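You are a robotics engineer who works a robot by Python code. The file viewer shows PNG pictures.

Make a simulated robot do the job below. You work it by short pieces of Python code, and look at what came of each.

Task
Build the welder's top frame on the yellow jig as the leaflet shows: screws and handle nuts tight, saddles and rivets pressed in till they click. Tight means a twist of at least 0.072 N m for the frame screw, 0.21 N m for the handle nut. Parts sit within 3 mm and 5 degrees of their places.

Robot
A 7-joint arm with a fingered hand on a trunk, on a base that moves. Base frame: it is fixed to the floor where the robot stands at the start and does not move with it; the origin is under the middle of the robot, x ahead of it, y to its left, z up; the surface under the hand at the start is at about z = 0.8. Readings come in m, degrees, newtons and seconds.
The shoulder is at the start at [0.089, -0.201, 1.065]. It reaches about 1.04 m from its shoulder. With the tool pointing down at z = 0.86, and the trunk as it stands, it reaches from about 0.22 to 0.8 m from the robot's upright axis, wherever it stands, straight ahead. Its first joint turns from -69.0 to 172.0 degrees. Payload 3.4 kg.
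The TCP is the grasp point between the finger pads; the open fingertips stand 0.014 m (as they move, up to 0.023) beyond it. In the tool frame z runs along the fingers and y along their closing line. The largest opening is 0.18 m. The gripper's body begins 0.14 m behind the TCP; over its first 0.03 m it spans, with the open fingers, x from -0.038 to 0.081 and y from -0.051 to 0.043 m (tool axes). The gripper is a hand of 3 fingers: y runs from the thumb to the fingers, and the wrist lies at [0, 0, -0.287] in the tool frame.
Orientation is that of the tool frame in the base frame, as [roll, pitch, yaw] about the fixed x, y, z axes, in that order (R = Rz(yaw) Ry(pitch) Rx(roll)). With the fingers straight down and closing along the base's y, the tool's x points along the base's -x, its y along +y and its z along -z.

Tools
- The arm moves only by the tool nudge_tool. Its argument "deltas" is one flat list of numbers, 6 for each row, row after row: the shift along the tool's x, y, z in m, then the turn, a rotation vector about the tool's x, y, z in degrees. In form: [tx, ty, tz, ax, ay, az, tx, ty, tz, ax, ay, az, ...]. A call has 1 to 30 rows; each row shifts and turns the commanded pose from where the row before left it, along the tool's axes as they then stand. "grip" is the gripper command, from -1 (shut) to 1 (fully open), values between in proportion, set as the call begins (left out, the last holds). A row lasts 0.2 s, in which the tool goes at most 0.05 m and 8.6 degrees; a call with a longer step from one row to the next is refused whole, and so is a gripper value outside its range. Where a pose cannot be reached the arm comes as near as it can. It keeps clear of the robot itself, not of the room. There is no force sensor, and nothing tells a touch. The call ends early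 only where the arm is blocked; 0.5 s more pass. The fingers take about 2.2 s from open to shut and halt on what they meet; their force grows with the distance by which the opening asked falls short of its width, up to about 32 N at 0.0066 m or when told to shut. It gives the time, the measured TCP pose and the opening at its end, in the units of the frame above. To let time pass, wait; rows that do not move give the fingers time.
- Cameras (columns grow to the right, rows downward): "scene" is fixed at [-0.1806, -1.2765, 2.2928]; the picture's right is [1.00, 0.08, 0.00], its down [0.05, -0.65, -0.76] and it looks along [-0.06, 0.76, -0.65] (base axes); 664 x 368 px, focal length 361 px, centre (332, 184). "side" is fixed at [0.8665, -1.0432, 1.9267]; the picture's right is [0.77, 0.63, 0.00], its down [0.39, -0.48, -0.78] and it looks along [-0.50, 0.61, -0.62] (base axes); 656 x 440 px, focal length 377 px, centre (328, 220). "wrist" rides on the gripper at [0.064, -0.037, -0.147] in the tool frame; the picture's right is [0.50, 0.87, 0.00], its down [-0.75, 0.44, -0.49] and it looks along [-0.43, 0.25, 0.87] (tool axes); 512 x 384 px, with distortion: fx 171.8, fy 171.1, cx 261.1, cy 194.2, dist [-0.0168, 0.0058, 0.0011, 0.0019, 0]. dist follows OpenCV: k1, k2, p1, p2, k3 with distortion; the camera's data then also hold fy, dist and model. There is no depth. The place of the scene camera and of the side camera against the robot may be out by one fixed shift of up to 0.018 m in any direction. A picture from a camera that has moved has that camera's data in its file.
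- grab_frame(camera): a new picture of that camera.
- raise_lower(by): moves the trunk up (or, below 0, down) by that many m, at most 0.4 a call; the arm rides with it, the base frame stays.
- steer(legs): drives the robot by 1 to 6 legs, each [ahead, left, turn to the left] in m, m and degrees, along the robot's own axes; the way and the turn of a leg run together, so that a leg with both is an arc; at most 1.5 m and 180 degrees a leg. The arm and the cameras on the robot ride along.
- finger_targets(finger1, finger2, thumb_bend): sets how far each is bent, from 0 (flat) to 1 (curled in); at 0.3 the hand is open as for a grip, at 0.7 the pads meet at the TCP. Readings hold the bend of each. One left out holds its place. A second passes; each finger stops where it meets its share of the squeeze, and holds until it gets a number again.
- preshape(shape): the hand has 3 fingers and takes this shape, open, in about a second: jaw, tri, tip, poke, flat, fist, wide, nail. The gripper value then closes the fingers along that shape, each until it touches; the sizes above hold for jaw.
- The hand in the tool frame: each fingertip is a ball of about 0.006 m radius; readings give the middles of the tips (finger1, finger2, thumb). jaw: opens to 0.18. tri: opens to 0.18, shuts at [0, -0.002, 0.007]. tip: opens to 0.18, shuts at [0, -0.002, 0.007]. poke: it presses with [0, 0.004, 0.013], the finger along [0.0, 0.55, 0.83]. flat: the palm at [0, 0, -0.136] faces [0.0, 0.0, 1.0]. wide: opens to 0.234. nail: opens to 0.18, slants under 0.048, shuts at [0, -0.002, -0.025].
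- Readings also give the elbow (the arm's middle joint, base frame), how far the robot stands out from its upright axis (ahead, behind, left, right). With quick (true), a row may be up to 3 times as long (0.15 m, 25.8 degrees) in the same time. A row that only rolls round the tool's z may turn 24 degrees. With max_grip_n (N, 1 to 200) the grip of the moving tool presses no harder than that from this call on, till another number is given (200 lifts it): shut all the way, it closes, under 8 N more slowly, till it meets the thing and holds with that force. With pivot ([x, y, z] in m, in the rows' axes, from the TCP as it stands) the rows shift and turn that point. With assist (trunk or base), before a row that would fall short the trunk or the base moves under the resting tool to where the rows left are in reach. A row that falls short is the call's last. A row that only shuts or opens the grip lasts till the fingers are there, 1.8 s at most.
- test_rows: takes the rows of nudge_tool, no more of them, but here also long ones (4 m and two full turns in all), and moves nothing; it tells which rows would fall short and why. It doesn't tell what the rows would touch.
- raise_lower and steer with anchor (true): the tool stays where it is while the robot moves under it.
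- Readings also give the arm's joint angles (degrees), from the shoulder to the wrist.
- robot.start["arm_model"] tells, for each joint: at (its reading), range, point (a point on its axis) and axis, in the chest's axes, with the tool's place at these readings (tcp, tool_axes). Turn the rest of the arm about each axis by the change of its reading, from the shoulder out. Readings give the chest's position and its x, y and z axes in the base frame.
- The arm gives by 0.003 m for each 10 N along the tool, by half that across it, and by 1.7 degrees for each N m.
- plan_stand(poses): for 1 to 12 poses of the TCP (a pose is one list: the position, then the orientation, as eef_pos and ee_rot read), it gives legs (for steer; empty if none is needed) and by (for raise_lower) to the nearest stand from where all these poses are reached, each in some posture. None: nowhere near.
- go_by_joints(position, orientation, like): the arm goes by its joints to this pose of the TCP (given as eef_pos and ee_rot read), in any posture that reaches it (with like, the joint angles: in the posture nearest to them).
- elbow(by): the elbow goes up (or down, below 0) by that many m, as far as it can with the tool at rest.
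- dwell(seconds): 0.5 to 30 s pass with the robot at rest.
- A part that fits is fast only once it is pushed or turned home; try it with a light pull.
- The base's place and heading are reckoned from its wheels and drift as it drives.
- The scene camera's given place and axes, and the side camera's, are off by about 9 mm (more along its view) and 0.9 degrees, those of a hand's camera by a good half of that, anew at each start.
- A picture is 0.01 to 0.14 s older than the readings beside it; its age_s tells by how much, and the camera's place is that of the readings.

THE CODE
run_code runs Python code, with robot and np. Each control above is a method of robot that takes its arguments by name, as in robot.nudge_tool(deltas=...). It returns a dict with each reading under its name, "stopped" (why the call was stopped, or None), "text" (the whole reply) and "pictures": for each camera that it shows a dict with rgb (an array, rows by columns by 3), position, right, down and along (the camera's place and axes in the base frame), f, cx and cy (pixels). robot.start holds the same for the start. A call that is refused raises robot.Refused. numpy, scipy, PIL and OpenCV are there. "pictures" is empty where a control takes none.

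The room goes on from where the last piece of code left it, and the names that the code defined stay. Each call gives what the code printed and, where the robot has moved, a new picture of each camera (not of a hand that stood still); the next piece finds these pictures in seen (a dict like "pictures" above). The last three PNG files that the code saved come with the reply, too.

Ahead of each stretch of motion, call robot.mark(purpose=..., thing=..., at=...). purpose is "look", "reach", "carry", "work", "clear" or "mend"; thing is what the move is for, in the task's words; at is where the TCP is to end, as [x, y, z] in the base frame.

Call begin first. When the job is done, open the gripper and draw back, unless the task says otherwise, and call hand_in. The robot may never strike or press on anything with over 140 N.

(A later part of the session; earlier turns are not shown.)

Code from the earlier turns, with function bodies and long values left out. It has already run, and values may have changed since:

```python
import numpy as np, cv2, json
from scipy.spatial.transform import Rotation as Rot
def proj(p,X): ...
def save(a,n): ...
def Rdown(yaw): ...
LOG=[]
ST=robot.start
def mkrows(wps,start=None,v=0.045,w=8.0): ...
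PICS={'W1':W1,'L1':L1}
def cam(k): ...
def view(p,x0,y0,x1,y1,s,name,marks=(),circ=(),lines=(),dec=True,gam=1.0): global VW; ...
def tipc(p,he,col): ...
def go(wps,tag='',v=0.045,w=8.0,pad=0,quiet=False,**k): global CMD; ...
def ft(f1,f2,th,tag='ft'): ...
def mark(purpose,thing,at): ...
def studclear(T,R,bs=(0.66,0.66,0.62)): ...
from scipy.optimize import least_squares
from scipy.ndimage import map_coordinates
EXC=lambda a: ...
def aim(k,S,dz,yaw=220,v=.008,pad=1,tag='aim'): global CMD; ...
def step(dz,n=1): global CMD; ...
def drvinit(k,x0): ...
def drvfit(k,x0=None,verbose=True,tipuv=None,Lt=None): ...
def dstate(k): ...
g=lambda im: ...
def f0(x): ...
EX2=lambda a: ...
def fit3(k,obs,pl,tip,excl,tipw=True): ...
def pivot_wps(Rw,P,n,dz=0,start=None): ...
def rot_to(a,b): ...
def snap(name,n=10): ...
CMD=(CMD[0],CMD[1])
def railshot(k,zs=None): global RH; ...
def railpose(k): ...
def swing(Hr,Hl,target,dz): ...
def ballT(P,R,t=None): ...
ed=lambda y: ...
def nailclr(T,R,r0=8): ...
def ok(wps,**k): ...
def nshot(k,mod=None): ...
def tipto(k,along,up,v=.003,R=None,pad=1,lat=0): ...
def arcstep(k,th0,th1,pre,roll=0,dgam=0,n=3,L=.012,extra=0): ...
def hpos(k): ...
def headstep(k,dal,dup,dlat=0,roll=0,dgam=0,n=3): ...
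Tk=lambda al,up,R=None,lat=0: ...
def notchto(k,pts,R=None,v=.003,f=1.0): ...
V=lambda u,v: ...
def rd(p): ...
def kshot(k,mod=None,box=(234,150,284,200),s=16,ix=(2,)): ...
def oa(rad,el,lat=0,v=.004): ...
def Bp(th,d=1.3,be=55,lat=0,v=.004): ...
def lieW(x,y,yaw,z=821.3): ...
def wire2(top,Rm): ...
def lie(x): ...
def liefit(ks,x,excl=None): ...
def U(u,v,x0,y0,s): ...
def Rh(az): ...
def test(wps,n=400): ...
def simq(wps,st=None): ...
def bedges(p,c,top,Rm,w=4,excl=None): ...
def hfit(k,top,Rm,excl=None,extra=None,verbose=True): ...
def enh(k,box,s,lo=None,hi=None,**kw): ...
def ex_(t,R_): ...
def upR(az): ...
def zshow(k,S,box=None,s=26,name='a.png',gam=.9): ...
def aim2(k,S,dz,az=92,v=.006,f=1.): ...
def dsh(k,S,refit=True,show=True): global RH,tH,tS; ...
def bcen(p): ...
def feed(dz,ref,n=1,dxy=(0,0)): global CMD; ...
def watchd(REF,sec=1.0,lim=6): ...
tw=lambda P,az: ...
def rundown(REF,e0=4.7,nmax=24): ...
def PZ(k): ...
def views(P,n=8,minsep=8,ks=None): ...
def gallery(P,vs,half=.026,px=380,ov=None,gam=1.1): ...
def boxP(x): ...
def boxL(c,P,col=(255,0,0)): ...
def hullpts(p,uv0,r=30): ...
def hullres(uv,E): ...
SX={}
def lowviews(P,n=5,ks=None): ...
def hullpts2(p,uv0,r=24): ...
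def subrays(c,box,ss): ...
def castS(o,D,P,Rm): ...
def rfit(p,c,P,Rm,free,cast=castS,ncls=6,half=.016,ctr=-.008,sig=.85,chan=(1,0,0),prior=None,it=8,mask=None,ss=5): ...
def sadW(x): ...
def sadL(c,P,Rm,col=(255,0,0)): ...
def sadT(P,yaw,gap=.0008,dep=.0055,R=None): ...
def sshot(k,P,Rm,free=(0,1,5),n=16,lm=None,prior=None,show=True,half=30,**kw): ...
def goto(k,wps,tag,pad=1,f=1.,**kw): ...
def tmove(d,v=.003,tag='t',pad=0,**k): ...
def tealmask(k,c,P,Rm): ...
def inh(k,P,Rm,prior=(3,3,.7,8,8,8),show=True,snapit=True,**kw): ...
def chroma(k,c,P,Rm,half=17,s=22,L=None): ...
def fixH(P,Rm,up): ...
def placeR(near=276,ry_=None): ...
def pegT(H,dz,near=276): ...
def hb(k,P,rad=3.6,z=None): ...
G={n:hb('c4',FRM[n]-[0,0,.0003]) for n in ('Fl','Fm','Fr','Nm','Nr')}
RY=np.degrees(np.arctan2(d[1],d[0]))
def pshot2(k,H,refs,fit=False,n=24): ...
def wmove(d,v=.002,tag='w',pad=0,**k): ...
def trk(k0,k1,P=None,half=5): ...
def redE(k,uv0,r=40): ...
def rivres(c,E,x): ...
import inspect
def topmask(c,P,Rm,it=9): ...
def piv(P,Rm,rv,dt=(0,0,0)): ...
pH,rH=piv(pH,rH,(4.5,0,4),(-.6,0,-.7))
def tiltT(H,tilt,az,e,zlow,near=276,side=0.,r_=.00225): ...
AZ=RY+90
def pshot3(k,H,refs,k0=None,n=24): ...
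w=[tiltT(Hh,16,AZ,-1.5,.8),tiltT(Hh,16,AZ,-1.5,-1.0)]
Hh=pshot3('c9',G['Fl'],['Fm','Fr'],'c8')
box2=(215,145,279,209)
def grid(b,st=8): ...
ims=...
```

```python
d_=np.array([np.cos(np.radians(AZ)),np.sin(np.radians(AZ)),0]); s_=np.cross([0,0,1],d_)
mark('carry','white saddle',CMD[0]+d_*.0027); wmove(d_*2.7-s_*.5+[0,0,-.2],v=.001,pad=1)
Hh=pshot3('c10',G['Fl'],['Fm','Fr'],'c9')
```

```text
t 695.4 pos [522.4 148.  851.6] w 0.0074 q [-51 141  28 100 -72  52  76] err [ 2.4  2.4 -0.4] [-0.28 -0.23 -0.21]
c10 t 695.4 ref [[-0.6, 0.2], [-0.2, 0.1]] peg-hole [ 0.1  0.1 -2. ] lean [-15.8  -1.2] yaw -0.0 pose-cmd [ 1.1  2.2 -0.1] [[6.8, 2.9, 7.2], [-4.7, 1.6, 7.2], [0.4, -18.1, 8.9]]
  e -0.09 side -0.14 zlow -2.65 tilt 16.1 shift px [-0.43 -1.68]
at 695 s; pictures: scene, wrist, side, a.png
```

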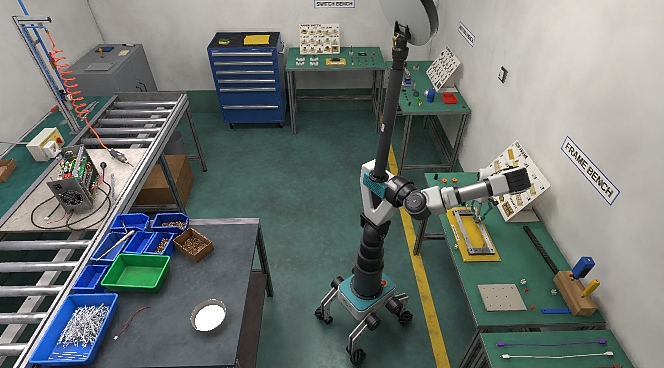

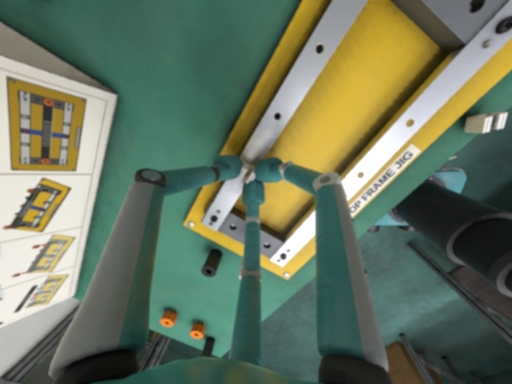

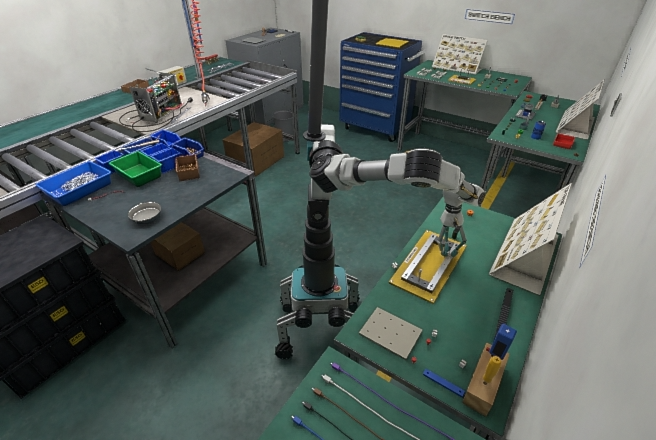

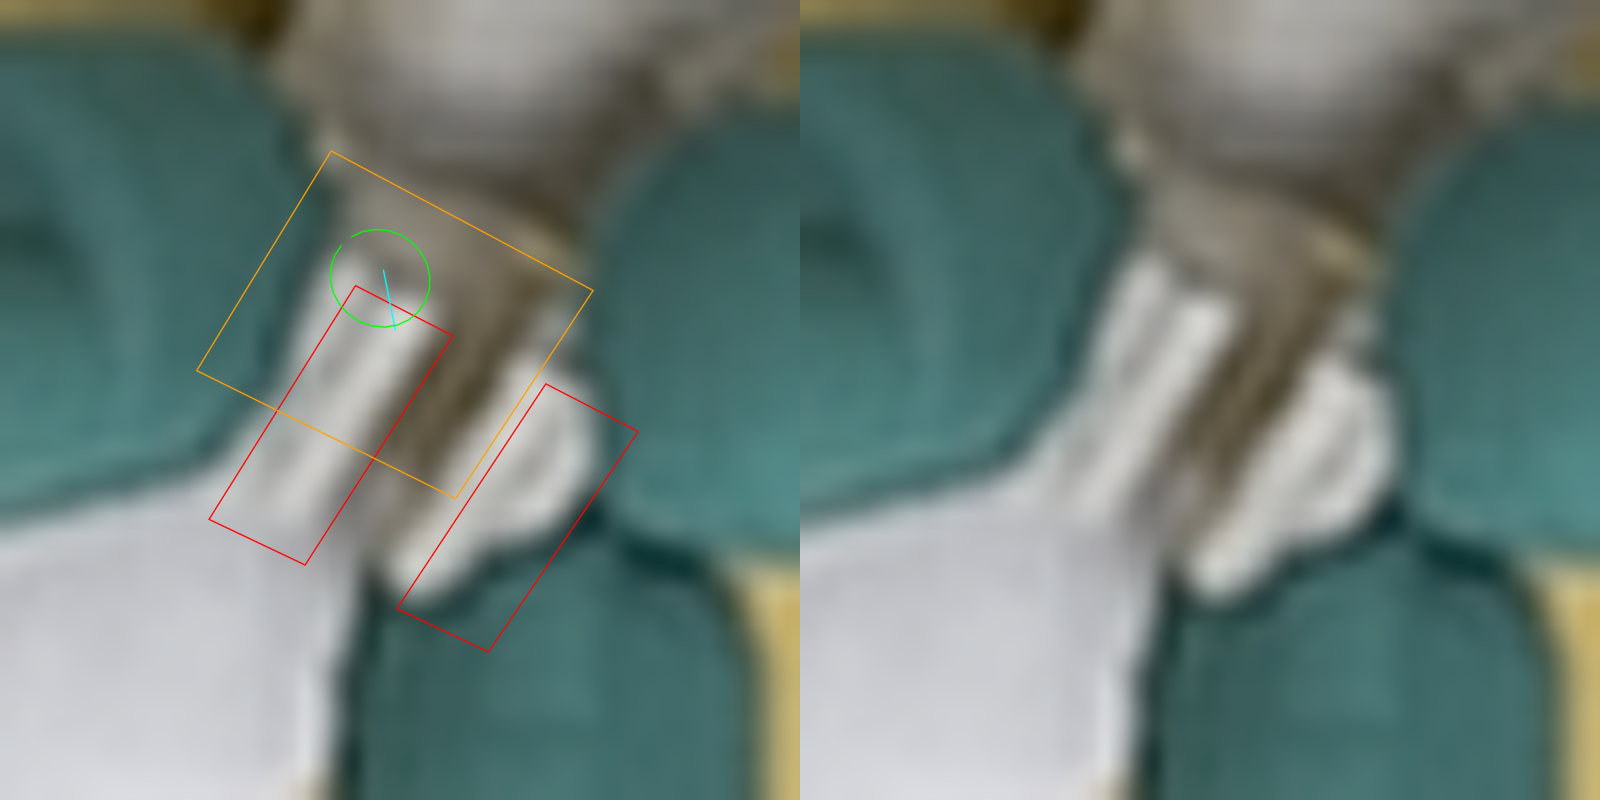

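```python
off=np.array([.4,1.8,.4])*1e-3   # free-air pose minus command
T,R=PZ('c10'); dR=CMD[1]@R.T
w=[tiltT(Hh,8,AZ,-.3,-3.2),tiltT(Hh,0,AZ,-.3,-4.5)]
mark('work','white saddle',w[-1][0]); go([(a-off,dR@b) for a,b in w],'up',v=.002,w=4,pad=1)
Hh=pshot3('c11',G['Fl'],['Fm','Fr'],'c10')
```

```text
t 696.9 pos [527.9 147.7 852.6] w 0.0072 q [-59 137  34  86 -55  64  54] err [-0.   1.3  0.7] [-0.29 -0.35 -0.32]
c11 t 696.9 ref [[-0.7, 0.3], [-0.3, 0.3]] peg-hole [-0.1 -0.2 -4.2] lean [-0.1 -0.1] yaw -0.1 pose-cmd [-0.1  1.6  0.7] [[6.3, 3.9, 8.1], [-4.7, 1.6, 7.2], [0.0, -18.6, 7.9]]
  e 0.07 side 0.21 zlow -4.22 tilt 0.1 shift px [0.11 0.43]
at 697 s; pictures: scene, wrist, side, a.png
```

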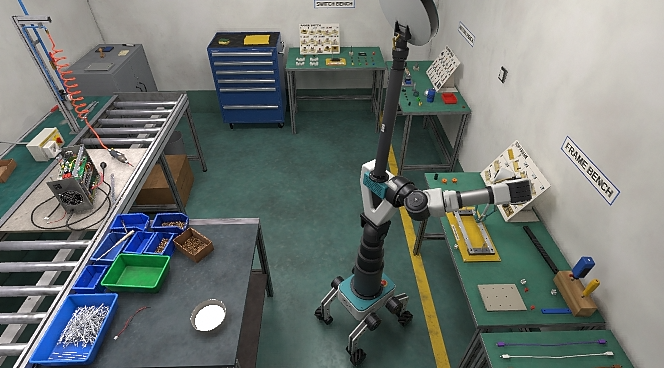

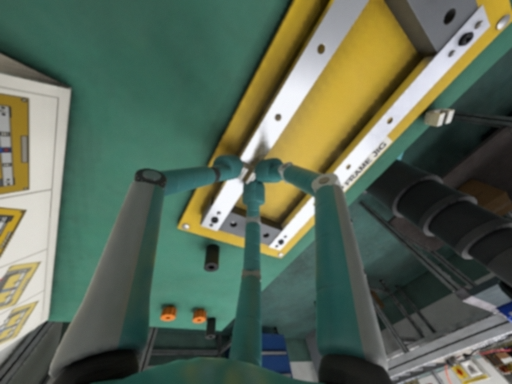

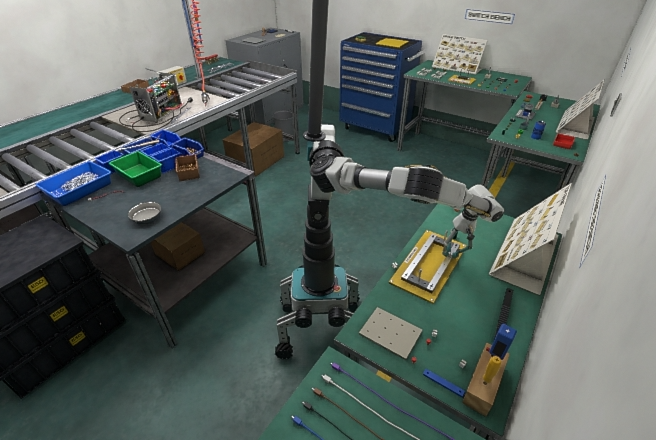

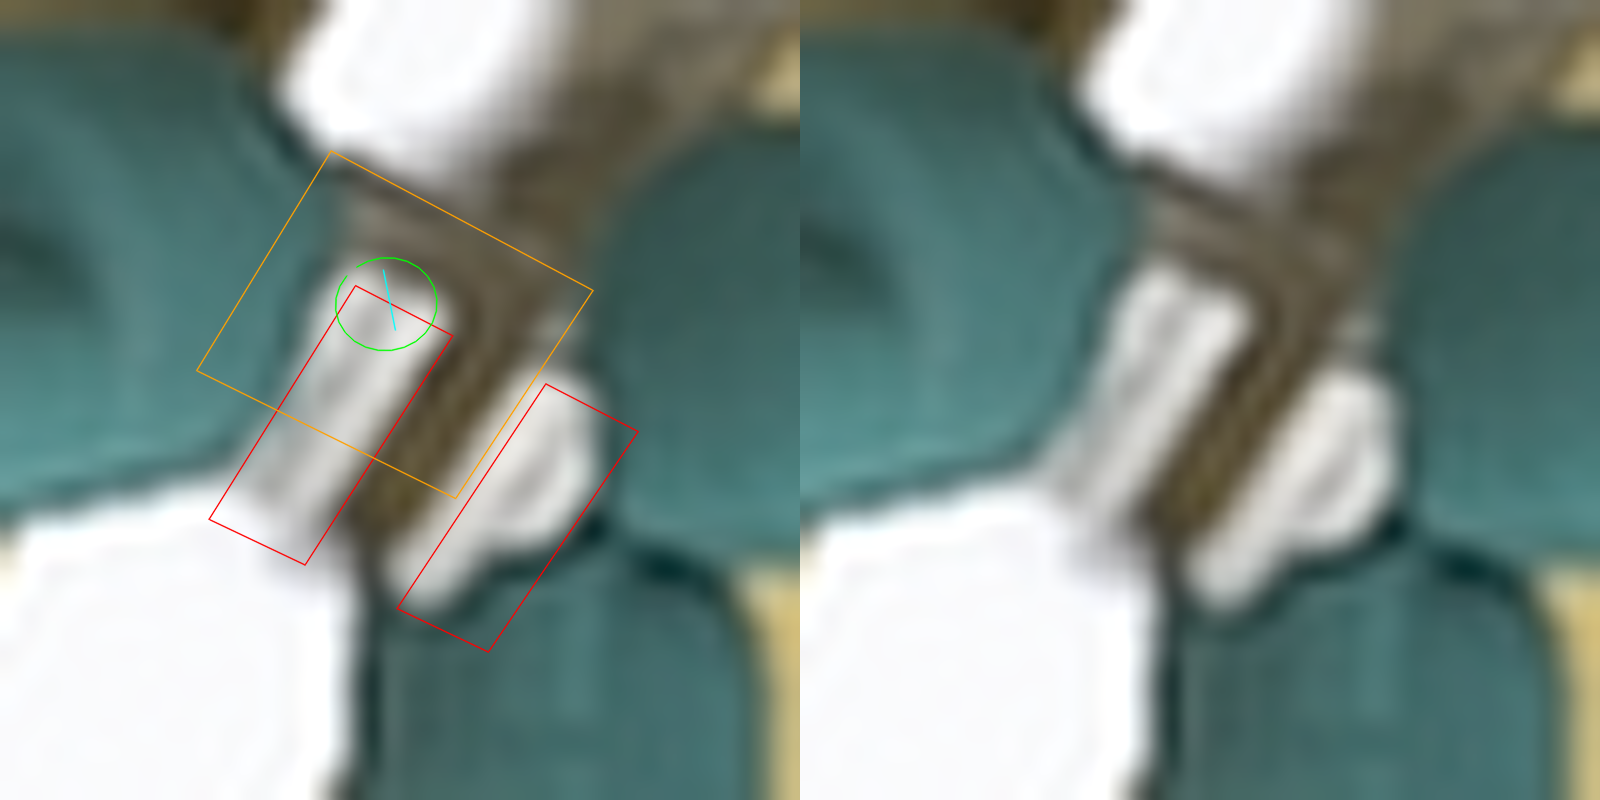

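```python
mark('work','white saddle',CMD[0]-[0,0,.0045]); wmove([0,0,-4.5],v=.0012,pad=1)
Hh=pshot3('c12',G['Fl'],['Fm','Fr'],'c11')
```

```text
t 698.0 pos [528.4 149.1 848.8] w 0.0072 q [-59 137  34  86 -55  63  54] err [0.4 2.7 1.4] [-0.18 -0.44 -0.32]
c12 t 698.0 ref [[-0.7, 0.4], [-0.3, 0.4]] peg-hole [ 0.6  0.2 -7. ] lean [-0.1 -0.2] yaw -0.1 pose-cmd [0.5 2.1 2.3] [[6.3, 3.9, 8.1], [-5.2, 2.7, 6.6], [-0.1, -16.8, 8.3]]
  e -0.56 side -0.12 zlow -7.05 tilt 0.2 shift px [1.23 0.99]
at 698 s; pictures: scene, wrist, side, a.png
```

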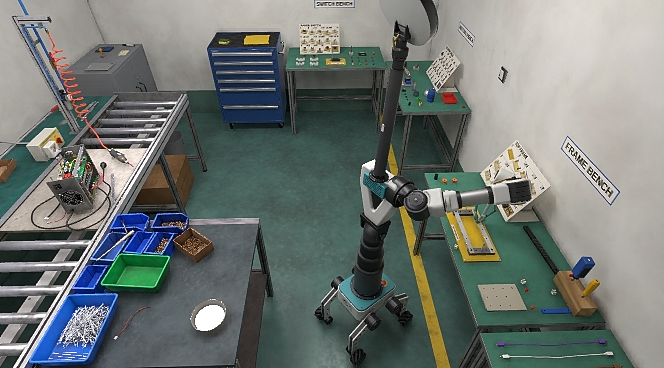

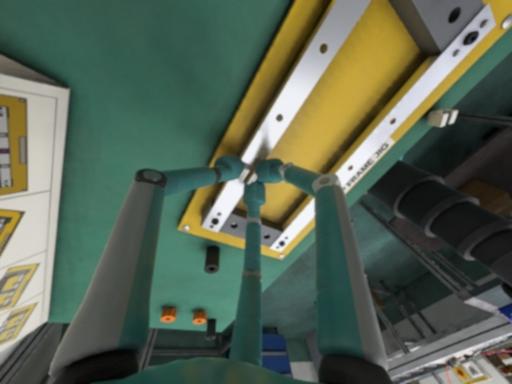

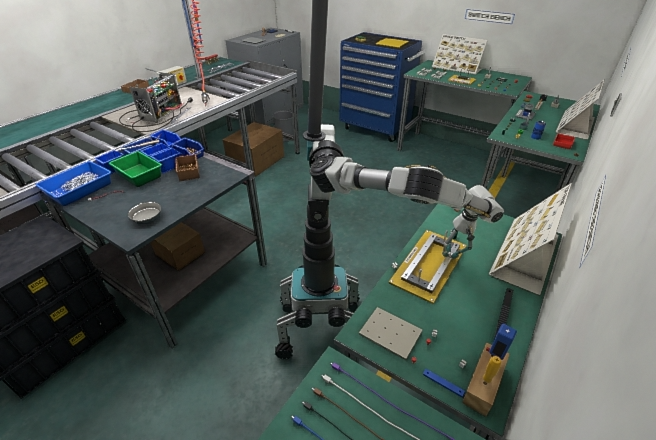

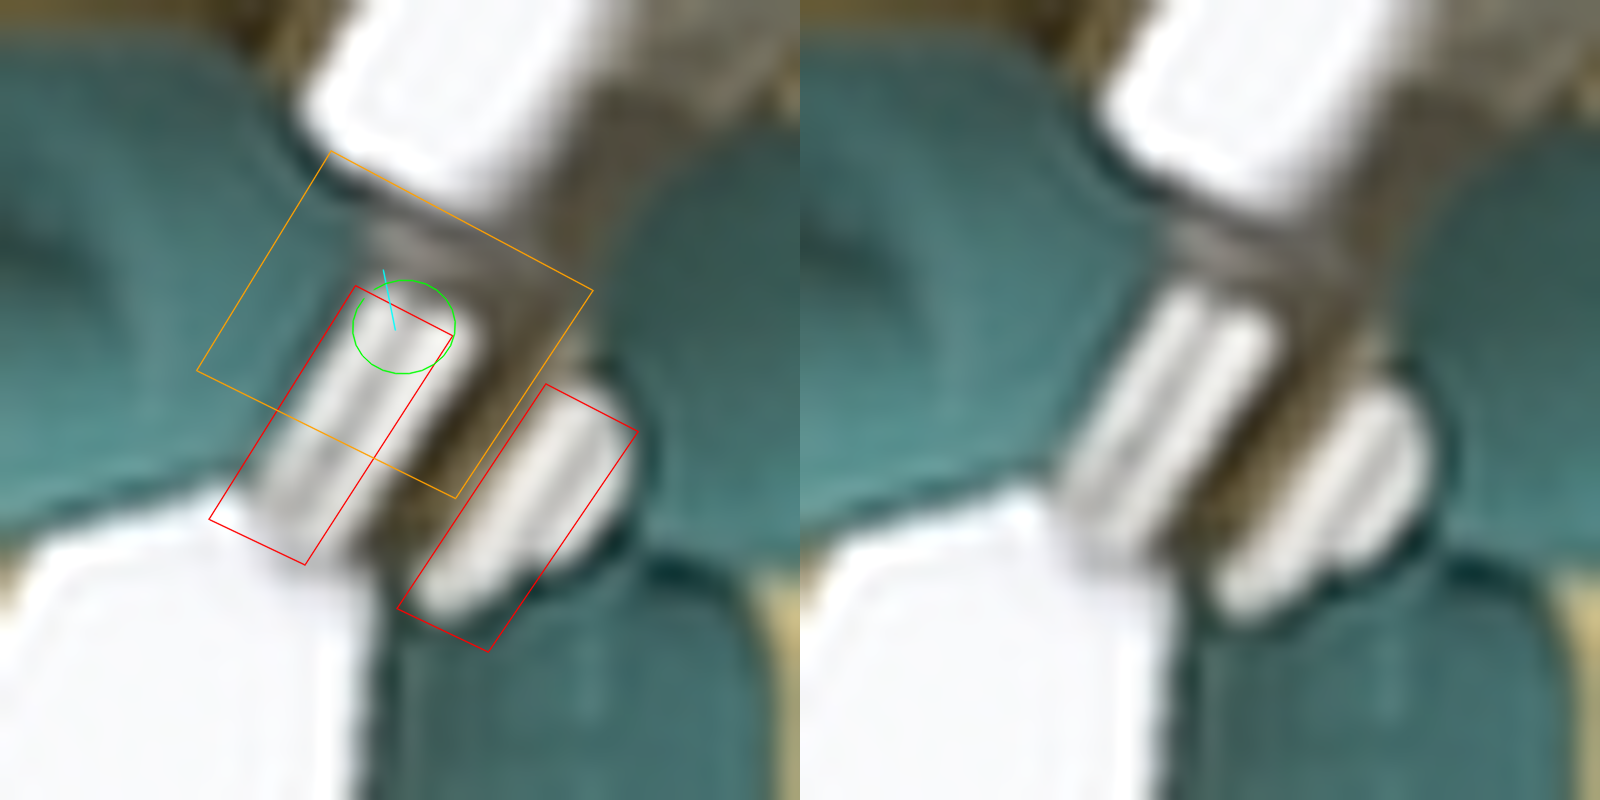

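```python
mark('work','white saddle',CMD[0]-[0,0,.0035]); wmove([0,0,-3.5],v=.0012,pad=1)
Hh=pshot3('c13',G['Fl'],['Fm','Fr'],'c12')
```

```text
t 698.9 pos [529.8 149.8 848.5] w 0.0071 q [-60 138  34  86 -55  63  54] err [1.8 3.4 4.6] [ 0.02 -0.41 -0.32]
c13 t 698.9 ref [[-0.7, 0.2], [-0.3, 0.3]] peg-hole [ 0.7  0.6 -8.2] lean [-0.2 -0.3] yaw -0.2 pose-cmd [0.6 2.3 4.6] [[7.4, 5.0, 8.2], [-5.2, 2.7, 6.6], [-0.2, -16.5, 7.5]]
  e -0.74 side -0.58 zlow -8.24 tilt 0.3 shift px [0.48 0.32]
at 699 s; pictures: scene, wrist, side, a.png
```

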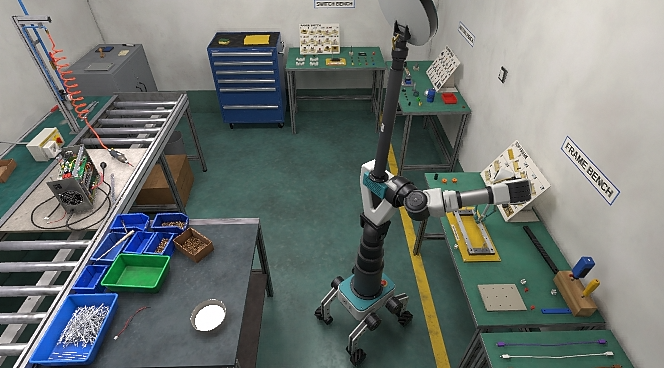

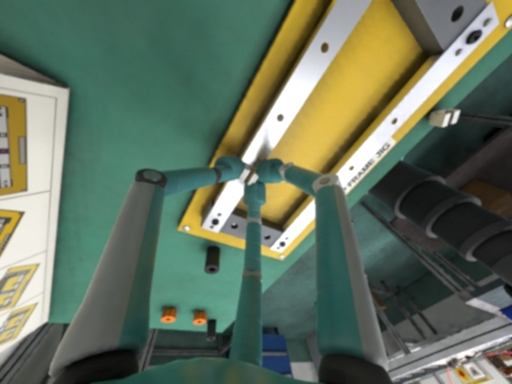

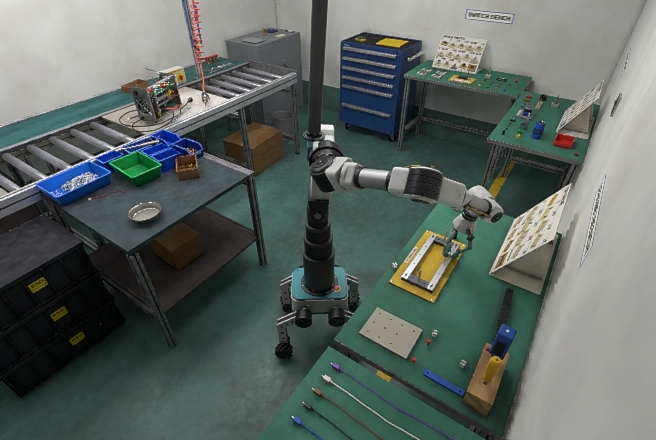

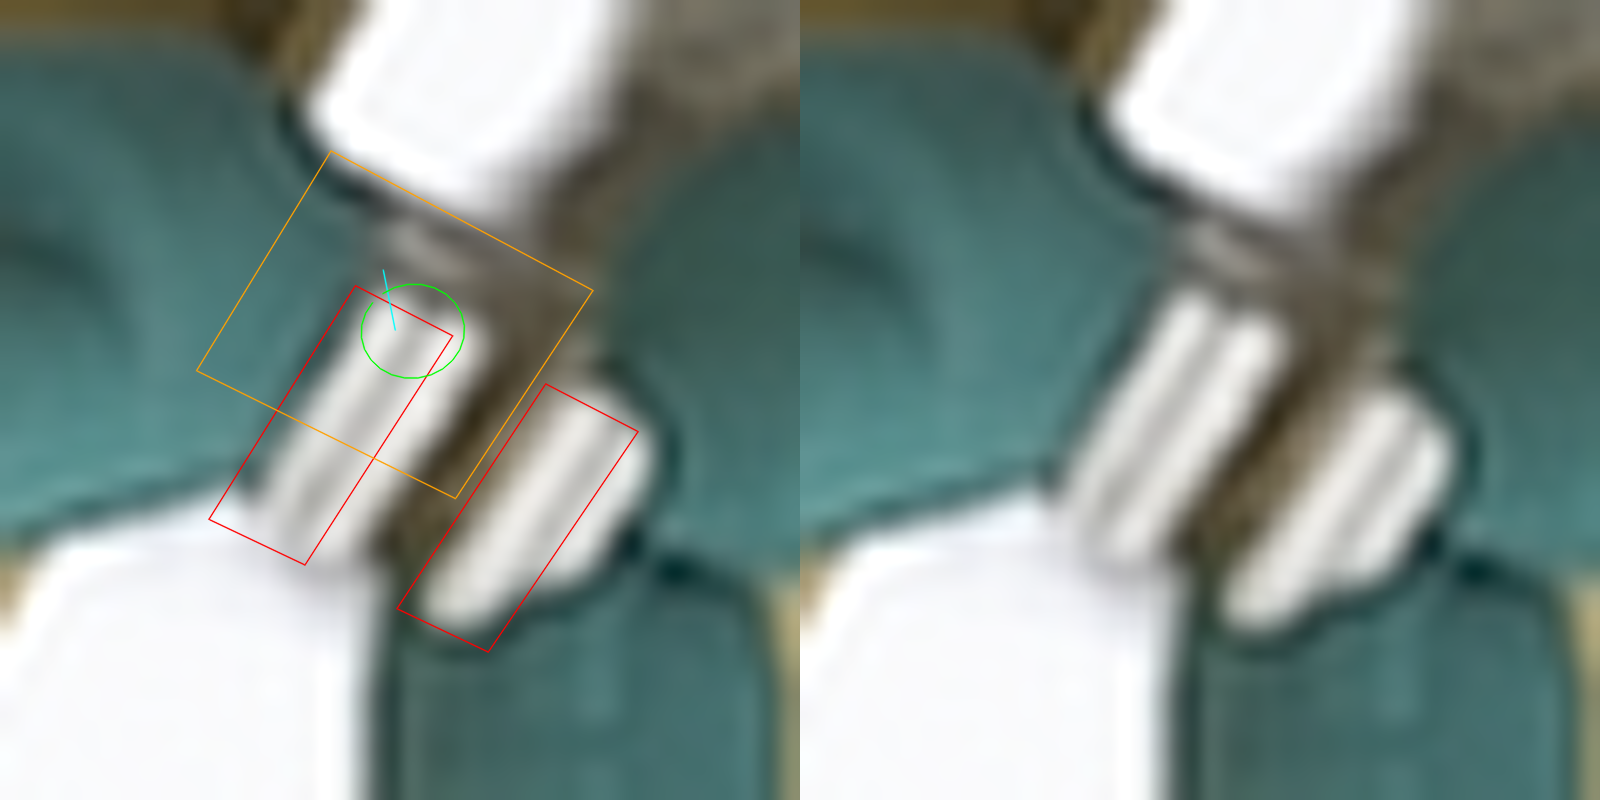

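```python
mark('work','white saddle',CMD[0]-[0,0,.0035]); wmove([-.3,0,-3.5],v=.0012,pad=1)
Hh=pshot3('c14',G['Fl'],['Fm','Fr'],'c13')
```

```text
t 700.3 pos [529.4 148.9 848.4] w 0.0066 q [-60 138  33  86 -55  62  54] err [1.7 2.5 8. ] [ 0.18 -0.79 -0.31]
c14 t 700.3 ref [[-0.8, -0.2], [-0.3, -0.3]] peg-hole [ 1.2  0.6 -9.2] lean [-0.6 -0.5] yaw -0.2 pose-cmd [1.1 1.7 7.1] [[6.3, 4.6, 6.9], [-4.9, 4.1, 6.5], [0.3, -16.8, 6.9]]
  e -1.23 side -0.46 zlow -9.28 tilt 0.7 shift px [0.32 0.51]
at 700 s; pictures: scene, wrist, side, a.png
```

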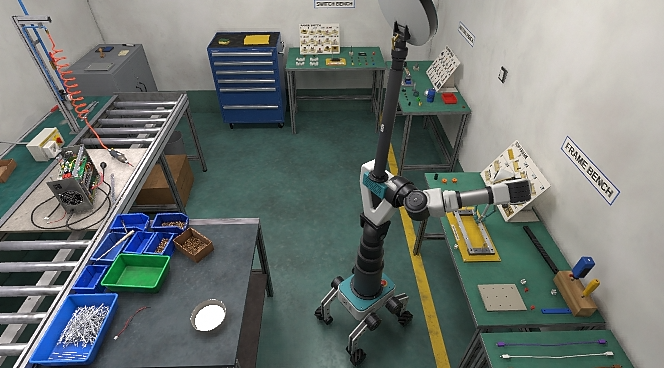

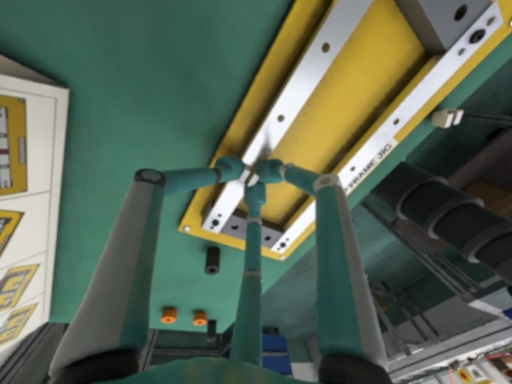

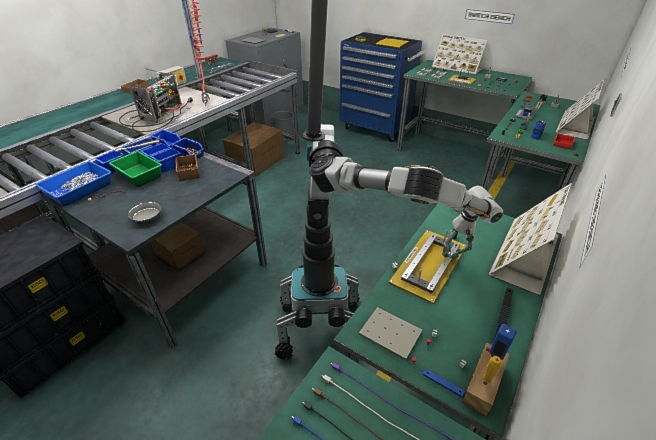

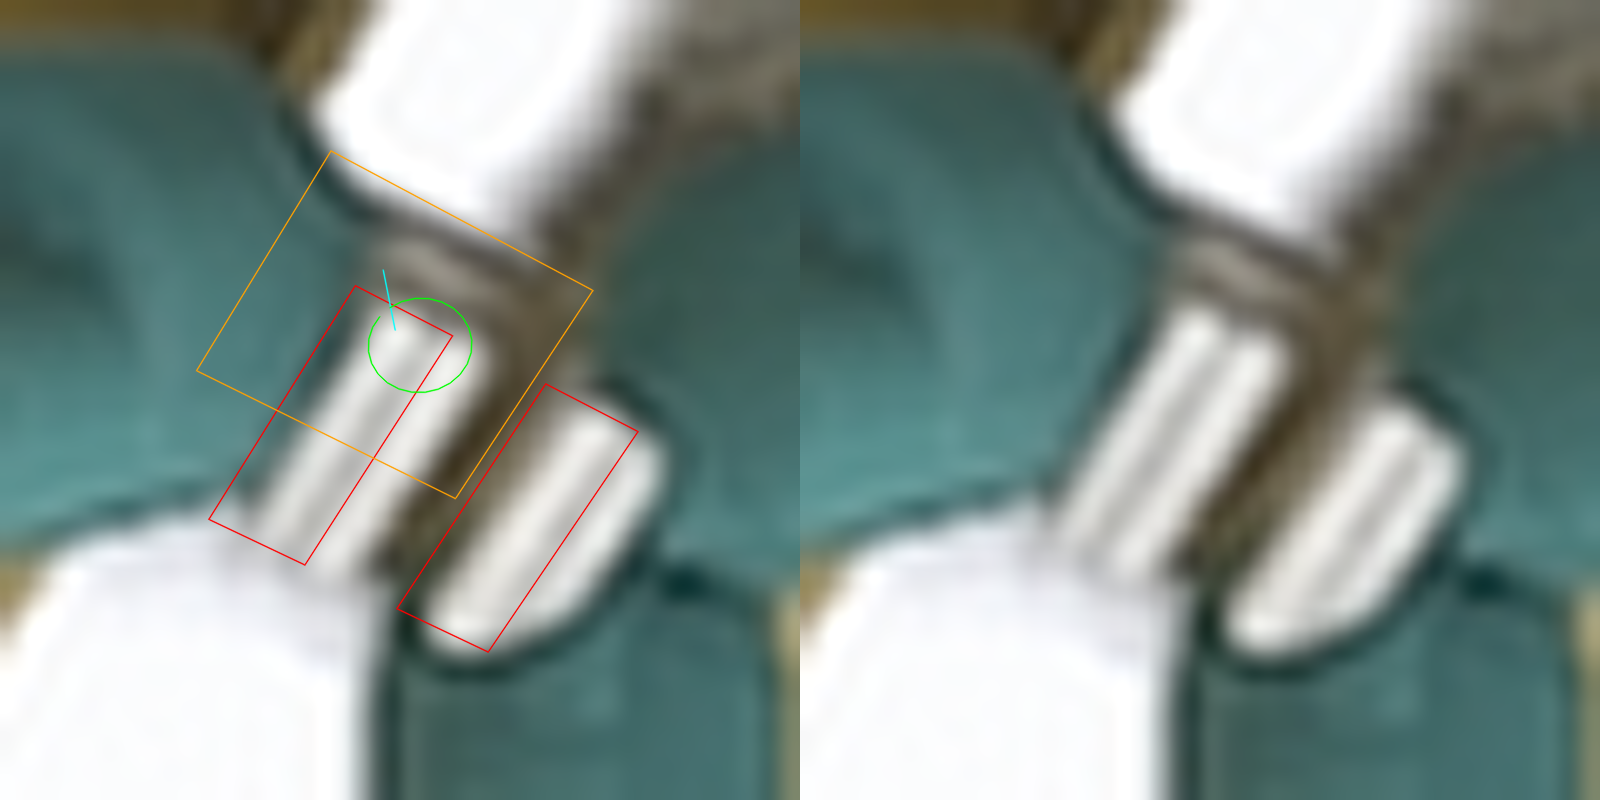

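```python
mark('work','white saddle',CMD[0]+[0,0,.0115]); wmove([0,0,11.5],v=.003,pad=1)
Hh=pshot3('c15',G['Fl'],['Fm','Fr'],'c14')
```

```text
t 701.5 pos [527.8 148.6 851.9] w 0.0075 q [-59 137  33  86 -55  63  54] err [ 0.1  2.2 -0. ] [-0.09 -0.32 -0.22]
c15 t 701.5 ref [[-0.8, 0.0], [-0.3, -0.1]] peg-hole [-0.4 -0.5 -6.1] lean [-0.2 -0.1] yaw -0.1 pose-cmd [-0.2  1.  -1.2] [[5.4, 2.8, 6.9], [-5.4, 2.1, 7.1], [-0.2, -17.7, 8.4]]
  e 0.42 side 0.44 zlow -6.09 tilt 0.2 shift px [-2.25 -0.92]
at 701 s; pictures: scene, wrist, side, a.png
```

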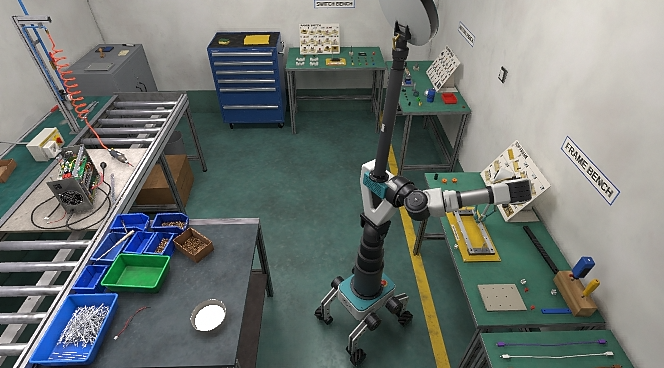

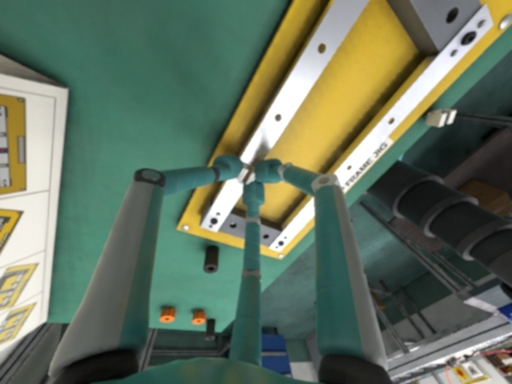

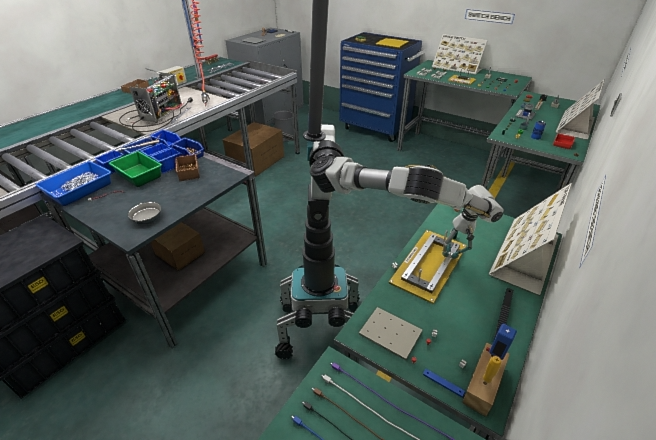

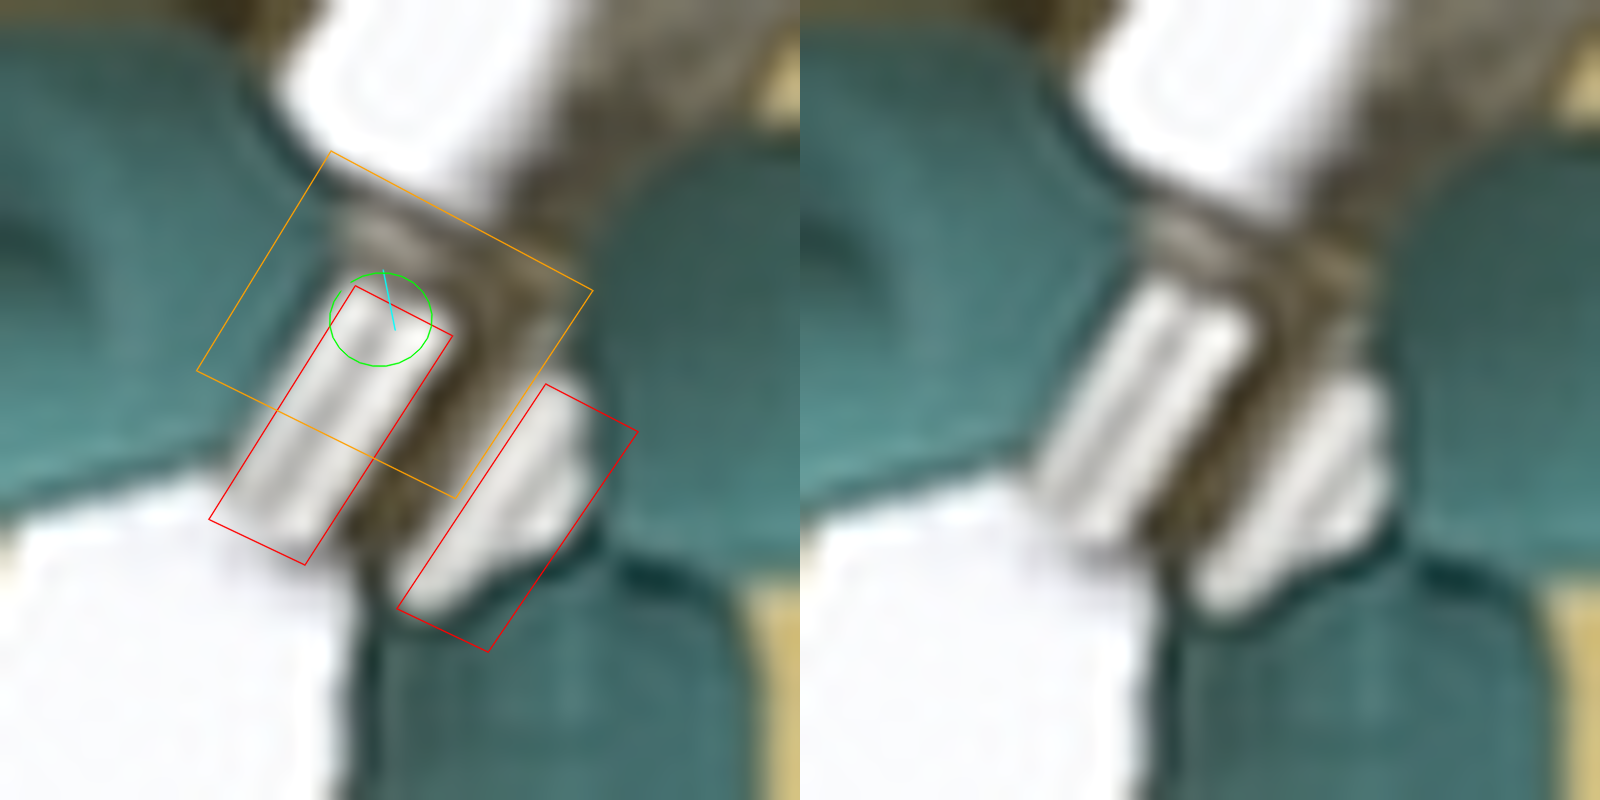

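```python
def trk2(k0,k1,u,hx=4,hy=5,ch=2):
    g=lambda k:PICS[k]['f32'][...,ch].astype(np.float32)
    yy,xx=np.mgrid[-hy:hy+.1:.5,-hx:hx+.1:.5]; a=map_coordinates(g(k0),[yy+u[1],xx+u[0]],order=3)
    def f(x): b=map_coordinates(g(k1),[yy+u[1]+x[1],xx+u[0]+x[0]],order=3); return (b*x[2]+x[3]-a).ravel()
    best=min([least_squares(f,[i,j,1,0],loss='soft_l1',f_scale=8) for i in(-1.5,0,1.5) for j in (-1.5,0,1.5)],key=lambda r:r.cost); return np.round(best.x[:2],2)
Rs=Rot.from_euler('z',RY+180,degrees=True).as_matrix()
ims=[]
for k in ['c11','c12','c13','c14','c15']:
    c=cam(k); Hk=G['Fl']+np.r_[(hb(k,G['Fm']-[0,0,.0003])-G['Fm'])[:2],0]; P=Hk+[0,0,.0166]; corner=P+Rs@np.array([.007,.005,0])
    print(k,np.round(proj(c,P),2),np.round(proj(c,corner),2))
    ims.append(view(PICS[k],228,158,268,198,15,None,gam=.8,lines=sadL(c,P,Rs)))
for a,b in [('c11','c12'),('c12','c13'),('c13','c14'),('c14','c15')]:
    u=proj(cam(a),corner); print(a,b,trk2(a,b,u,3,3),np.round(proj(cam(b),corner)-u,2))
save(np.vstack([np.hstack(ims[:3]),np.hstack(ims[3:]+[ims[0]*0])]),'a.png')
```

```text
c11 [246.17 175.75] [245.39 167.76]
c12 [247.12 177.08] [246.36 169.02]
c13 [247.57 177.37] [246.8  169.27]
c14 [247.84 178.15] [247.08 170.03]
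c15 [245.85 176.65] [245.06 168.6 ]
c11 c12 [1.3  0.96] [1.07 1.16]
c12 c13 [0.37 0.28] [0.3  0.43]
c13 c14 [0.18 0.57] [-0.09  0.96]
c14 c15 [-1.8 -1.3] [-1.84 -1.55]
at 701 s; pictures: a.png
```

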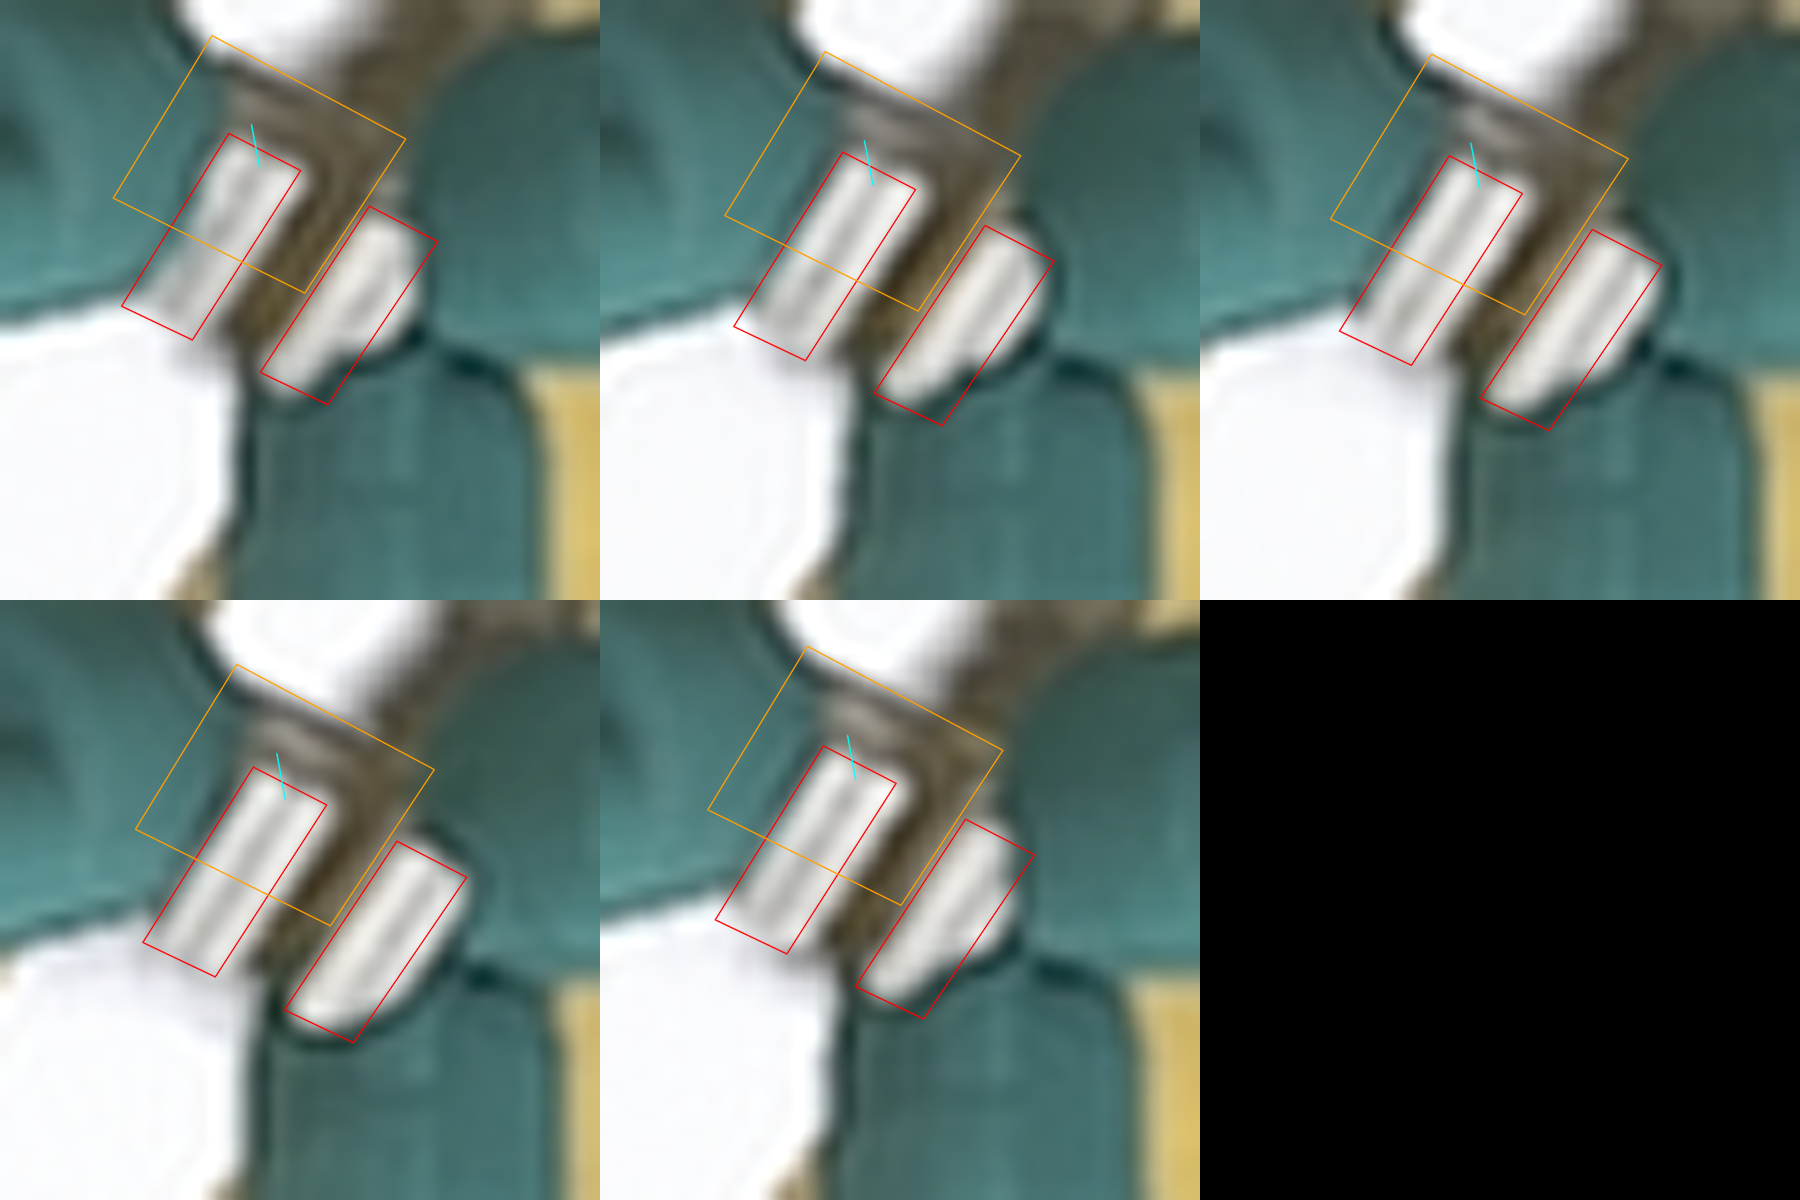

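```python
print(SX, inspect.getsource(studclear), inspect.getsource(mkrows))
sx=SX['a']; Pa,Ra=sadW(list(sx[:3])+[825.4]) if len(sx)==3 else sadW(sx); print(Pa)
Tg,Rg=sadT(Pa,324.7,gap=.003,dep=.007)
T0=CMD[0]+CMD[1]@[0,.003,0]+[0,0,.002]
w=[(T0,CMD[1],.004),(T0+[0,0,.028],CMD[1],.02),(Tg+[.02,.03,.055],Rdown(318)),(Tg+[0,0,.032],Rg,.025)]
print(ok(w)); simq(w)
```

```text
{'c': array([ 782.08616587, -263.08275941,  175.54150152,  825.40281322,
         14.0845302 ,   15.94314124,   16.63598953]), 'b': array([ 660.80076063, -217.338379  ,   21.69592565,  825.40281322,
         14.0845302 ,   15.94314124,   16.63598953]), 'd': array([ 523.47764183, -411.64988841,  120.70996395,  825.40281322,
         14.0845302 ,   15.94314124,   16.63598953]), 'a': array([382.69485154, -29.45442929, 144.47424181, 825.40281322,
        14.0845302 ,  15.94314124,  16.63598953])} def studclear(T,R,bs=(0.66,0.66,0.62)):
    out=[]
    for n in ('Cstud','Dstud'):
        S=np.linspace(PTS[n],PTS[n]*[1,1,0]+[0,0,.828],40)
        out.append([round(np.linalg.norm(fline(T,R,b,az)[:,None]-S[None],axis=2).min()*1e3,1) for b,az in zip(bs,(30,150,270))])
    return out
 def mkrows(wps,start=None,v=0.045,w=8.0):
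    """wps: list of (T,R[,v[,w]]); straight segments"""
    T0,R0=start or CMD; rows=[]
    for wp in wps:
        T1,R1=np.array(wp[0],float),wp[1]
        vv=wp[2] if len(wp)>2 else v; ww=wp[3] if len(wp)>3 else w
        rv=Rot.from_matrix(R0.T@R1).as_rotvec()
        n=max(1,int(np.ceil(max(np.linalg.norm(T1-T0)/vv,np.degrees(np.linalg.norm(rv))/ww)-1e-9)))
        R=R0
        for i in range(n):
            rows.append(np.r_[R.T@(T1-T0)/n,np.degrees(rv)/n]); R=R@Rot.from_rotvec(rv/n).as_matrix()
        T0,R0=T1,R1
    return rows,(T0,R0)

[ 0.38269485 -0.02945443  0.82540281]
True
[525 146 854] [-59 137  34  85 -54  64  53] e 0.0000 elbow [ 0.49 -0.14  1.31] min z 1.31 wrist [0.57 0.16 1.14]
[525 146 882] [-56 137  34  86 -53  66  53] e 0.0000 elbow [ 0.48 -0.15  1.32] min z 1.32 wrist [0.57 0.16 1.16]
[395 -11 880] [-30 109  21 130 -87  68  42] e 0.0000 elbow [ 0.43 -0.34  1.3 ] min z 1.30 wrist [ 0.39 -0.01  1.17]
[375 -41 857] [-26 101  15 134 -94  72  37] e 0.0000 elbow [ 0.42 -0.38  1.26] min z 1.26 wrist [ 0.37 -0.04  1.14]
at 701 s; pictures: scene, wrist, side
```

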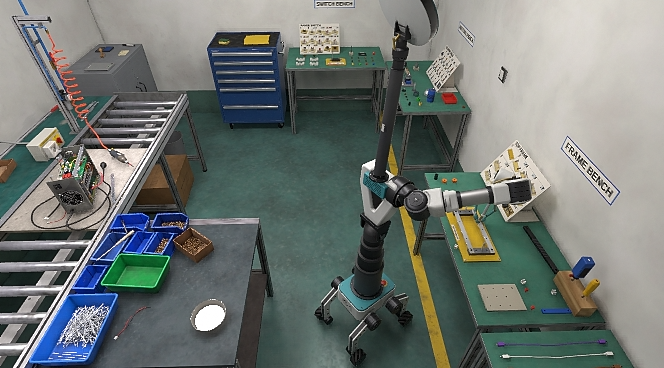

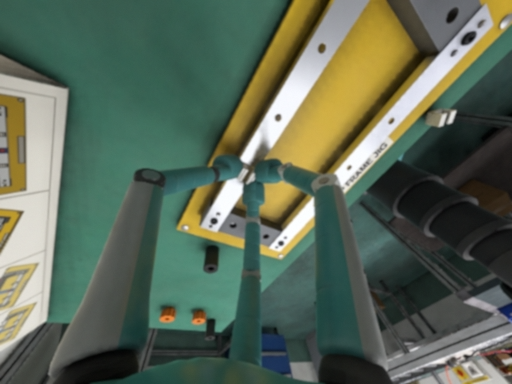

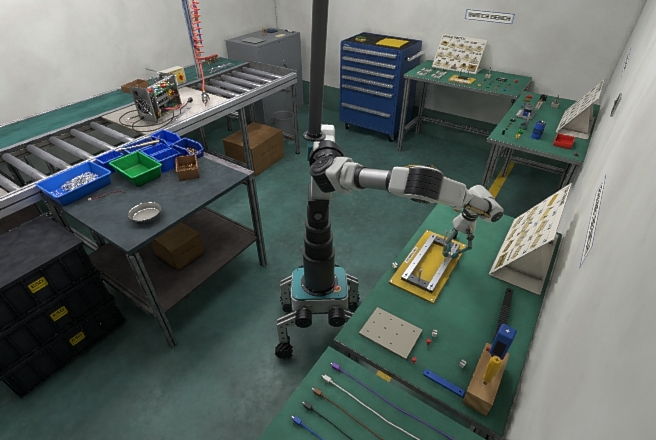

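```python
mark('clear','white saddle',T0+[0,0,.028]); ft(.70,.70,.59)
w[-1]=(Tg+[0,0,.024],Rg,.025)
go(w[:2],'off',quiet=True) if False else None
mark('reach','white saddle',w[-1][0]); go(w,'toa',pad=1)
Pa,Ra=sshot('c16',Pa,Ra)
```

```text
t 702.8 None w 0.0216 bend [0.7, 0.7, 0.58] tips [[6.1, 1.7, 6.6], [-4.7, 2.9, 7.9], [0.5, -33.2, 7.8]] err [-1.1  0.6  1.4]
t 706.4 pos [375.1 -39.6 849.4] w 0.0203 q [-27 103  14 135 -95  71  38] err [0.2 1.5 0. ] [-0.2  -0.02 -0.28]
c16 top [382.5 -29.6 825.4] yaw 143.2 x [ 0.1  0.2  0.   0.   0.  -1.2] rms 13.2 in tool [  0.1 -12.3  24.3] pose-cmd [0.4 1.6 0.3] [[5.7, 4.3, 7.6], [-6.5, 2.7, 7.5], [-0.7, -31.5, 7.5]]
at 706 s; pictures: scene, wrist, side, a.png
```

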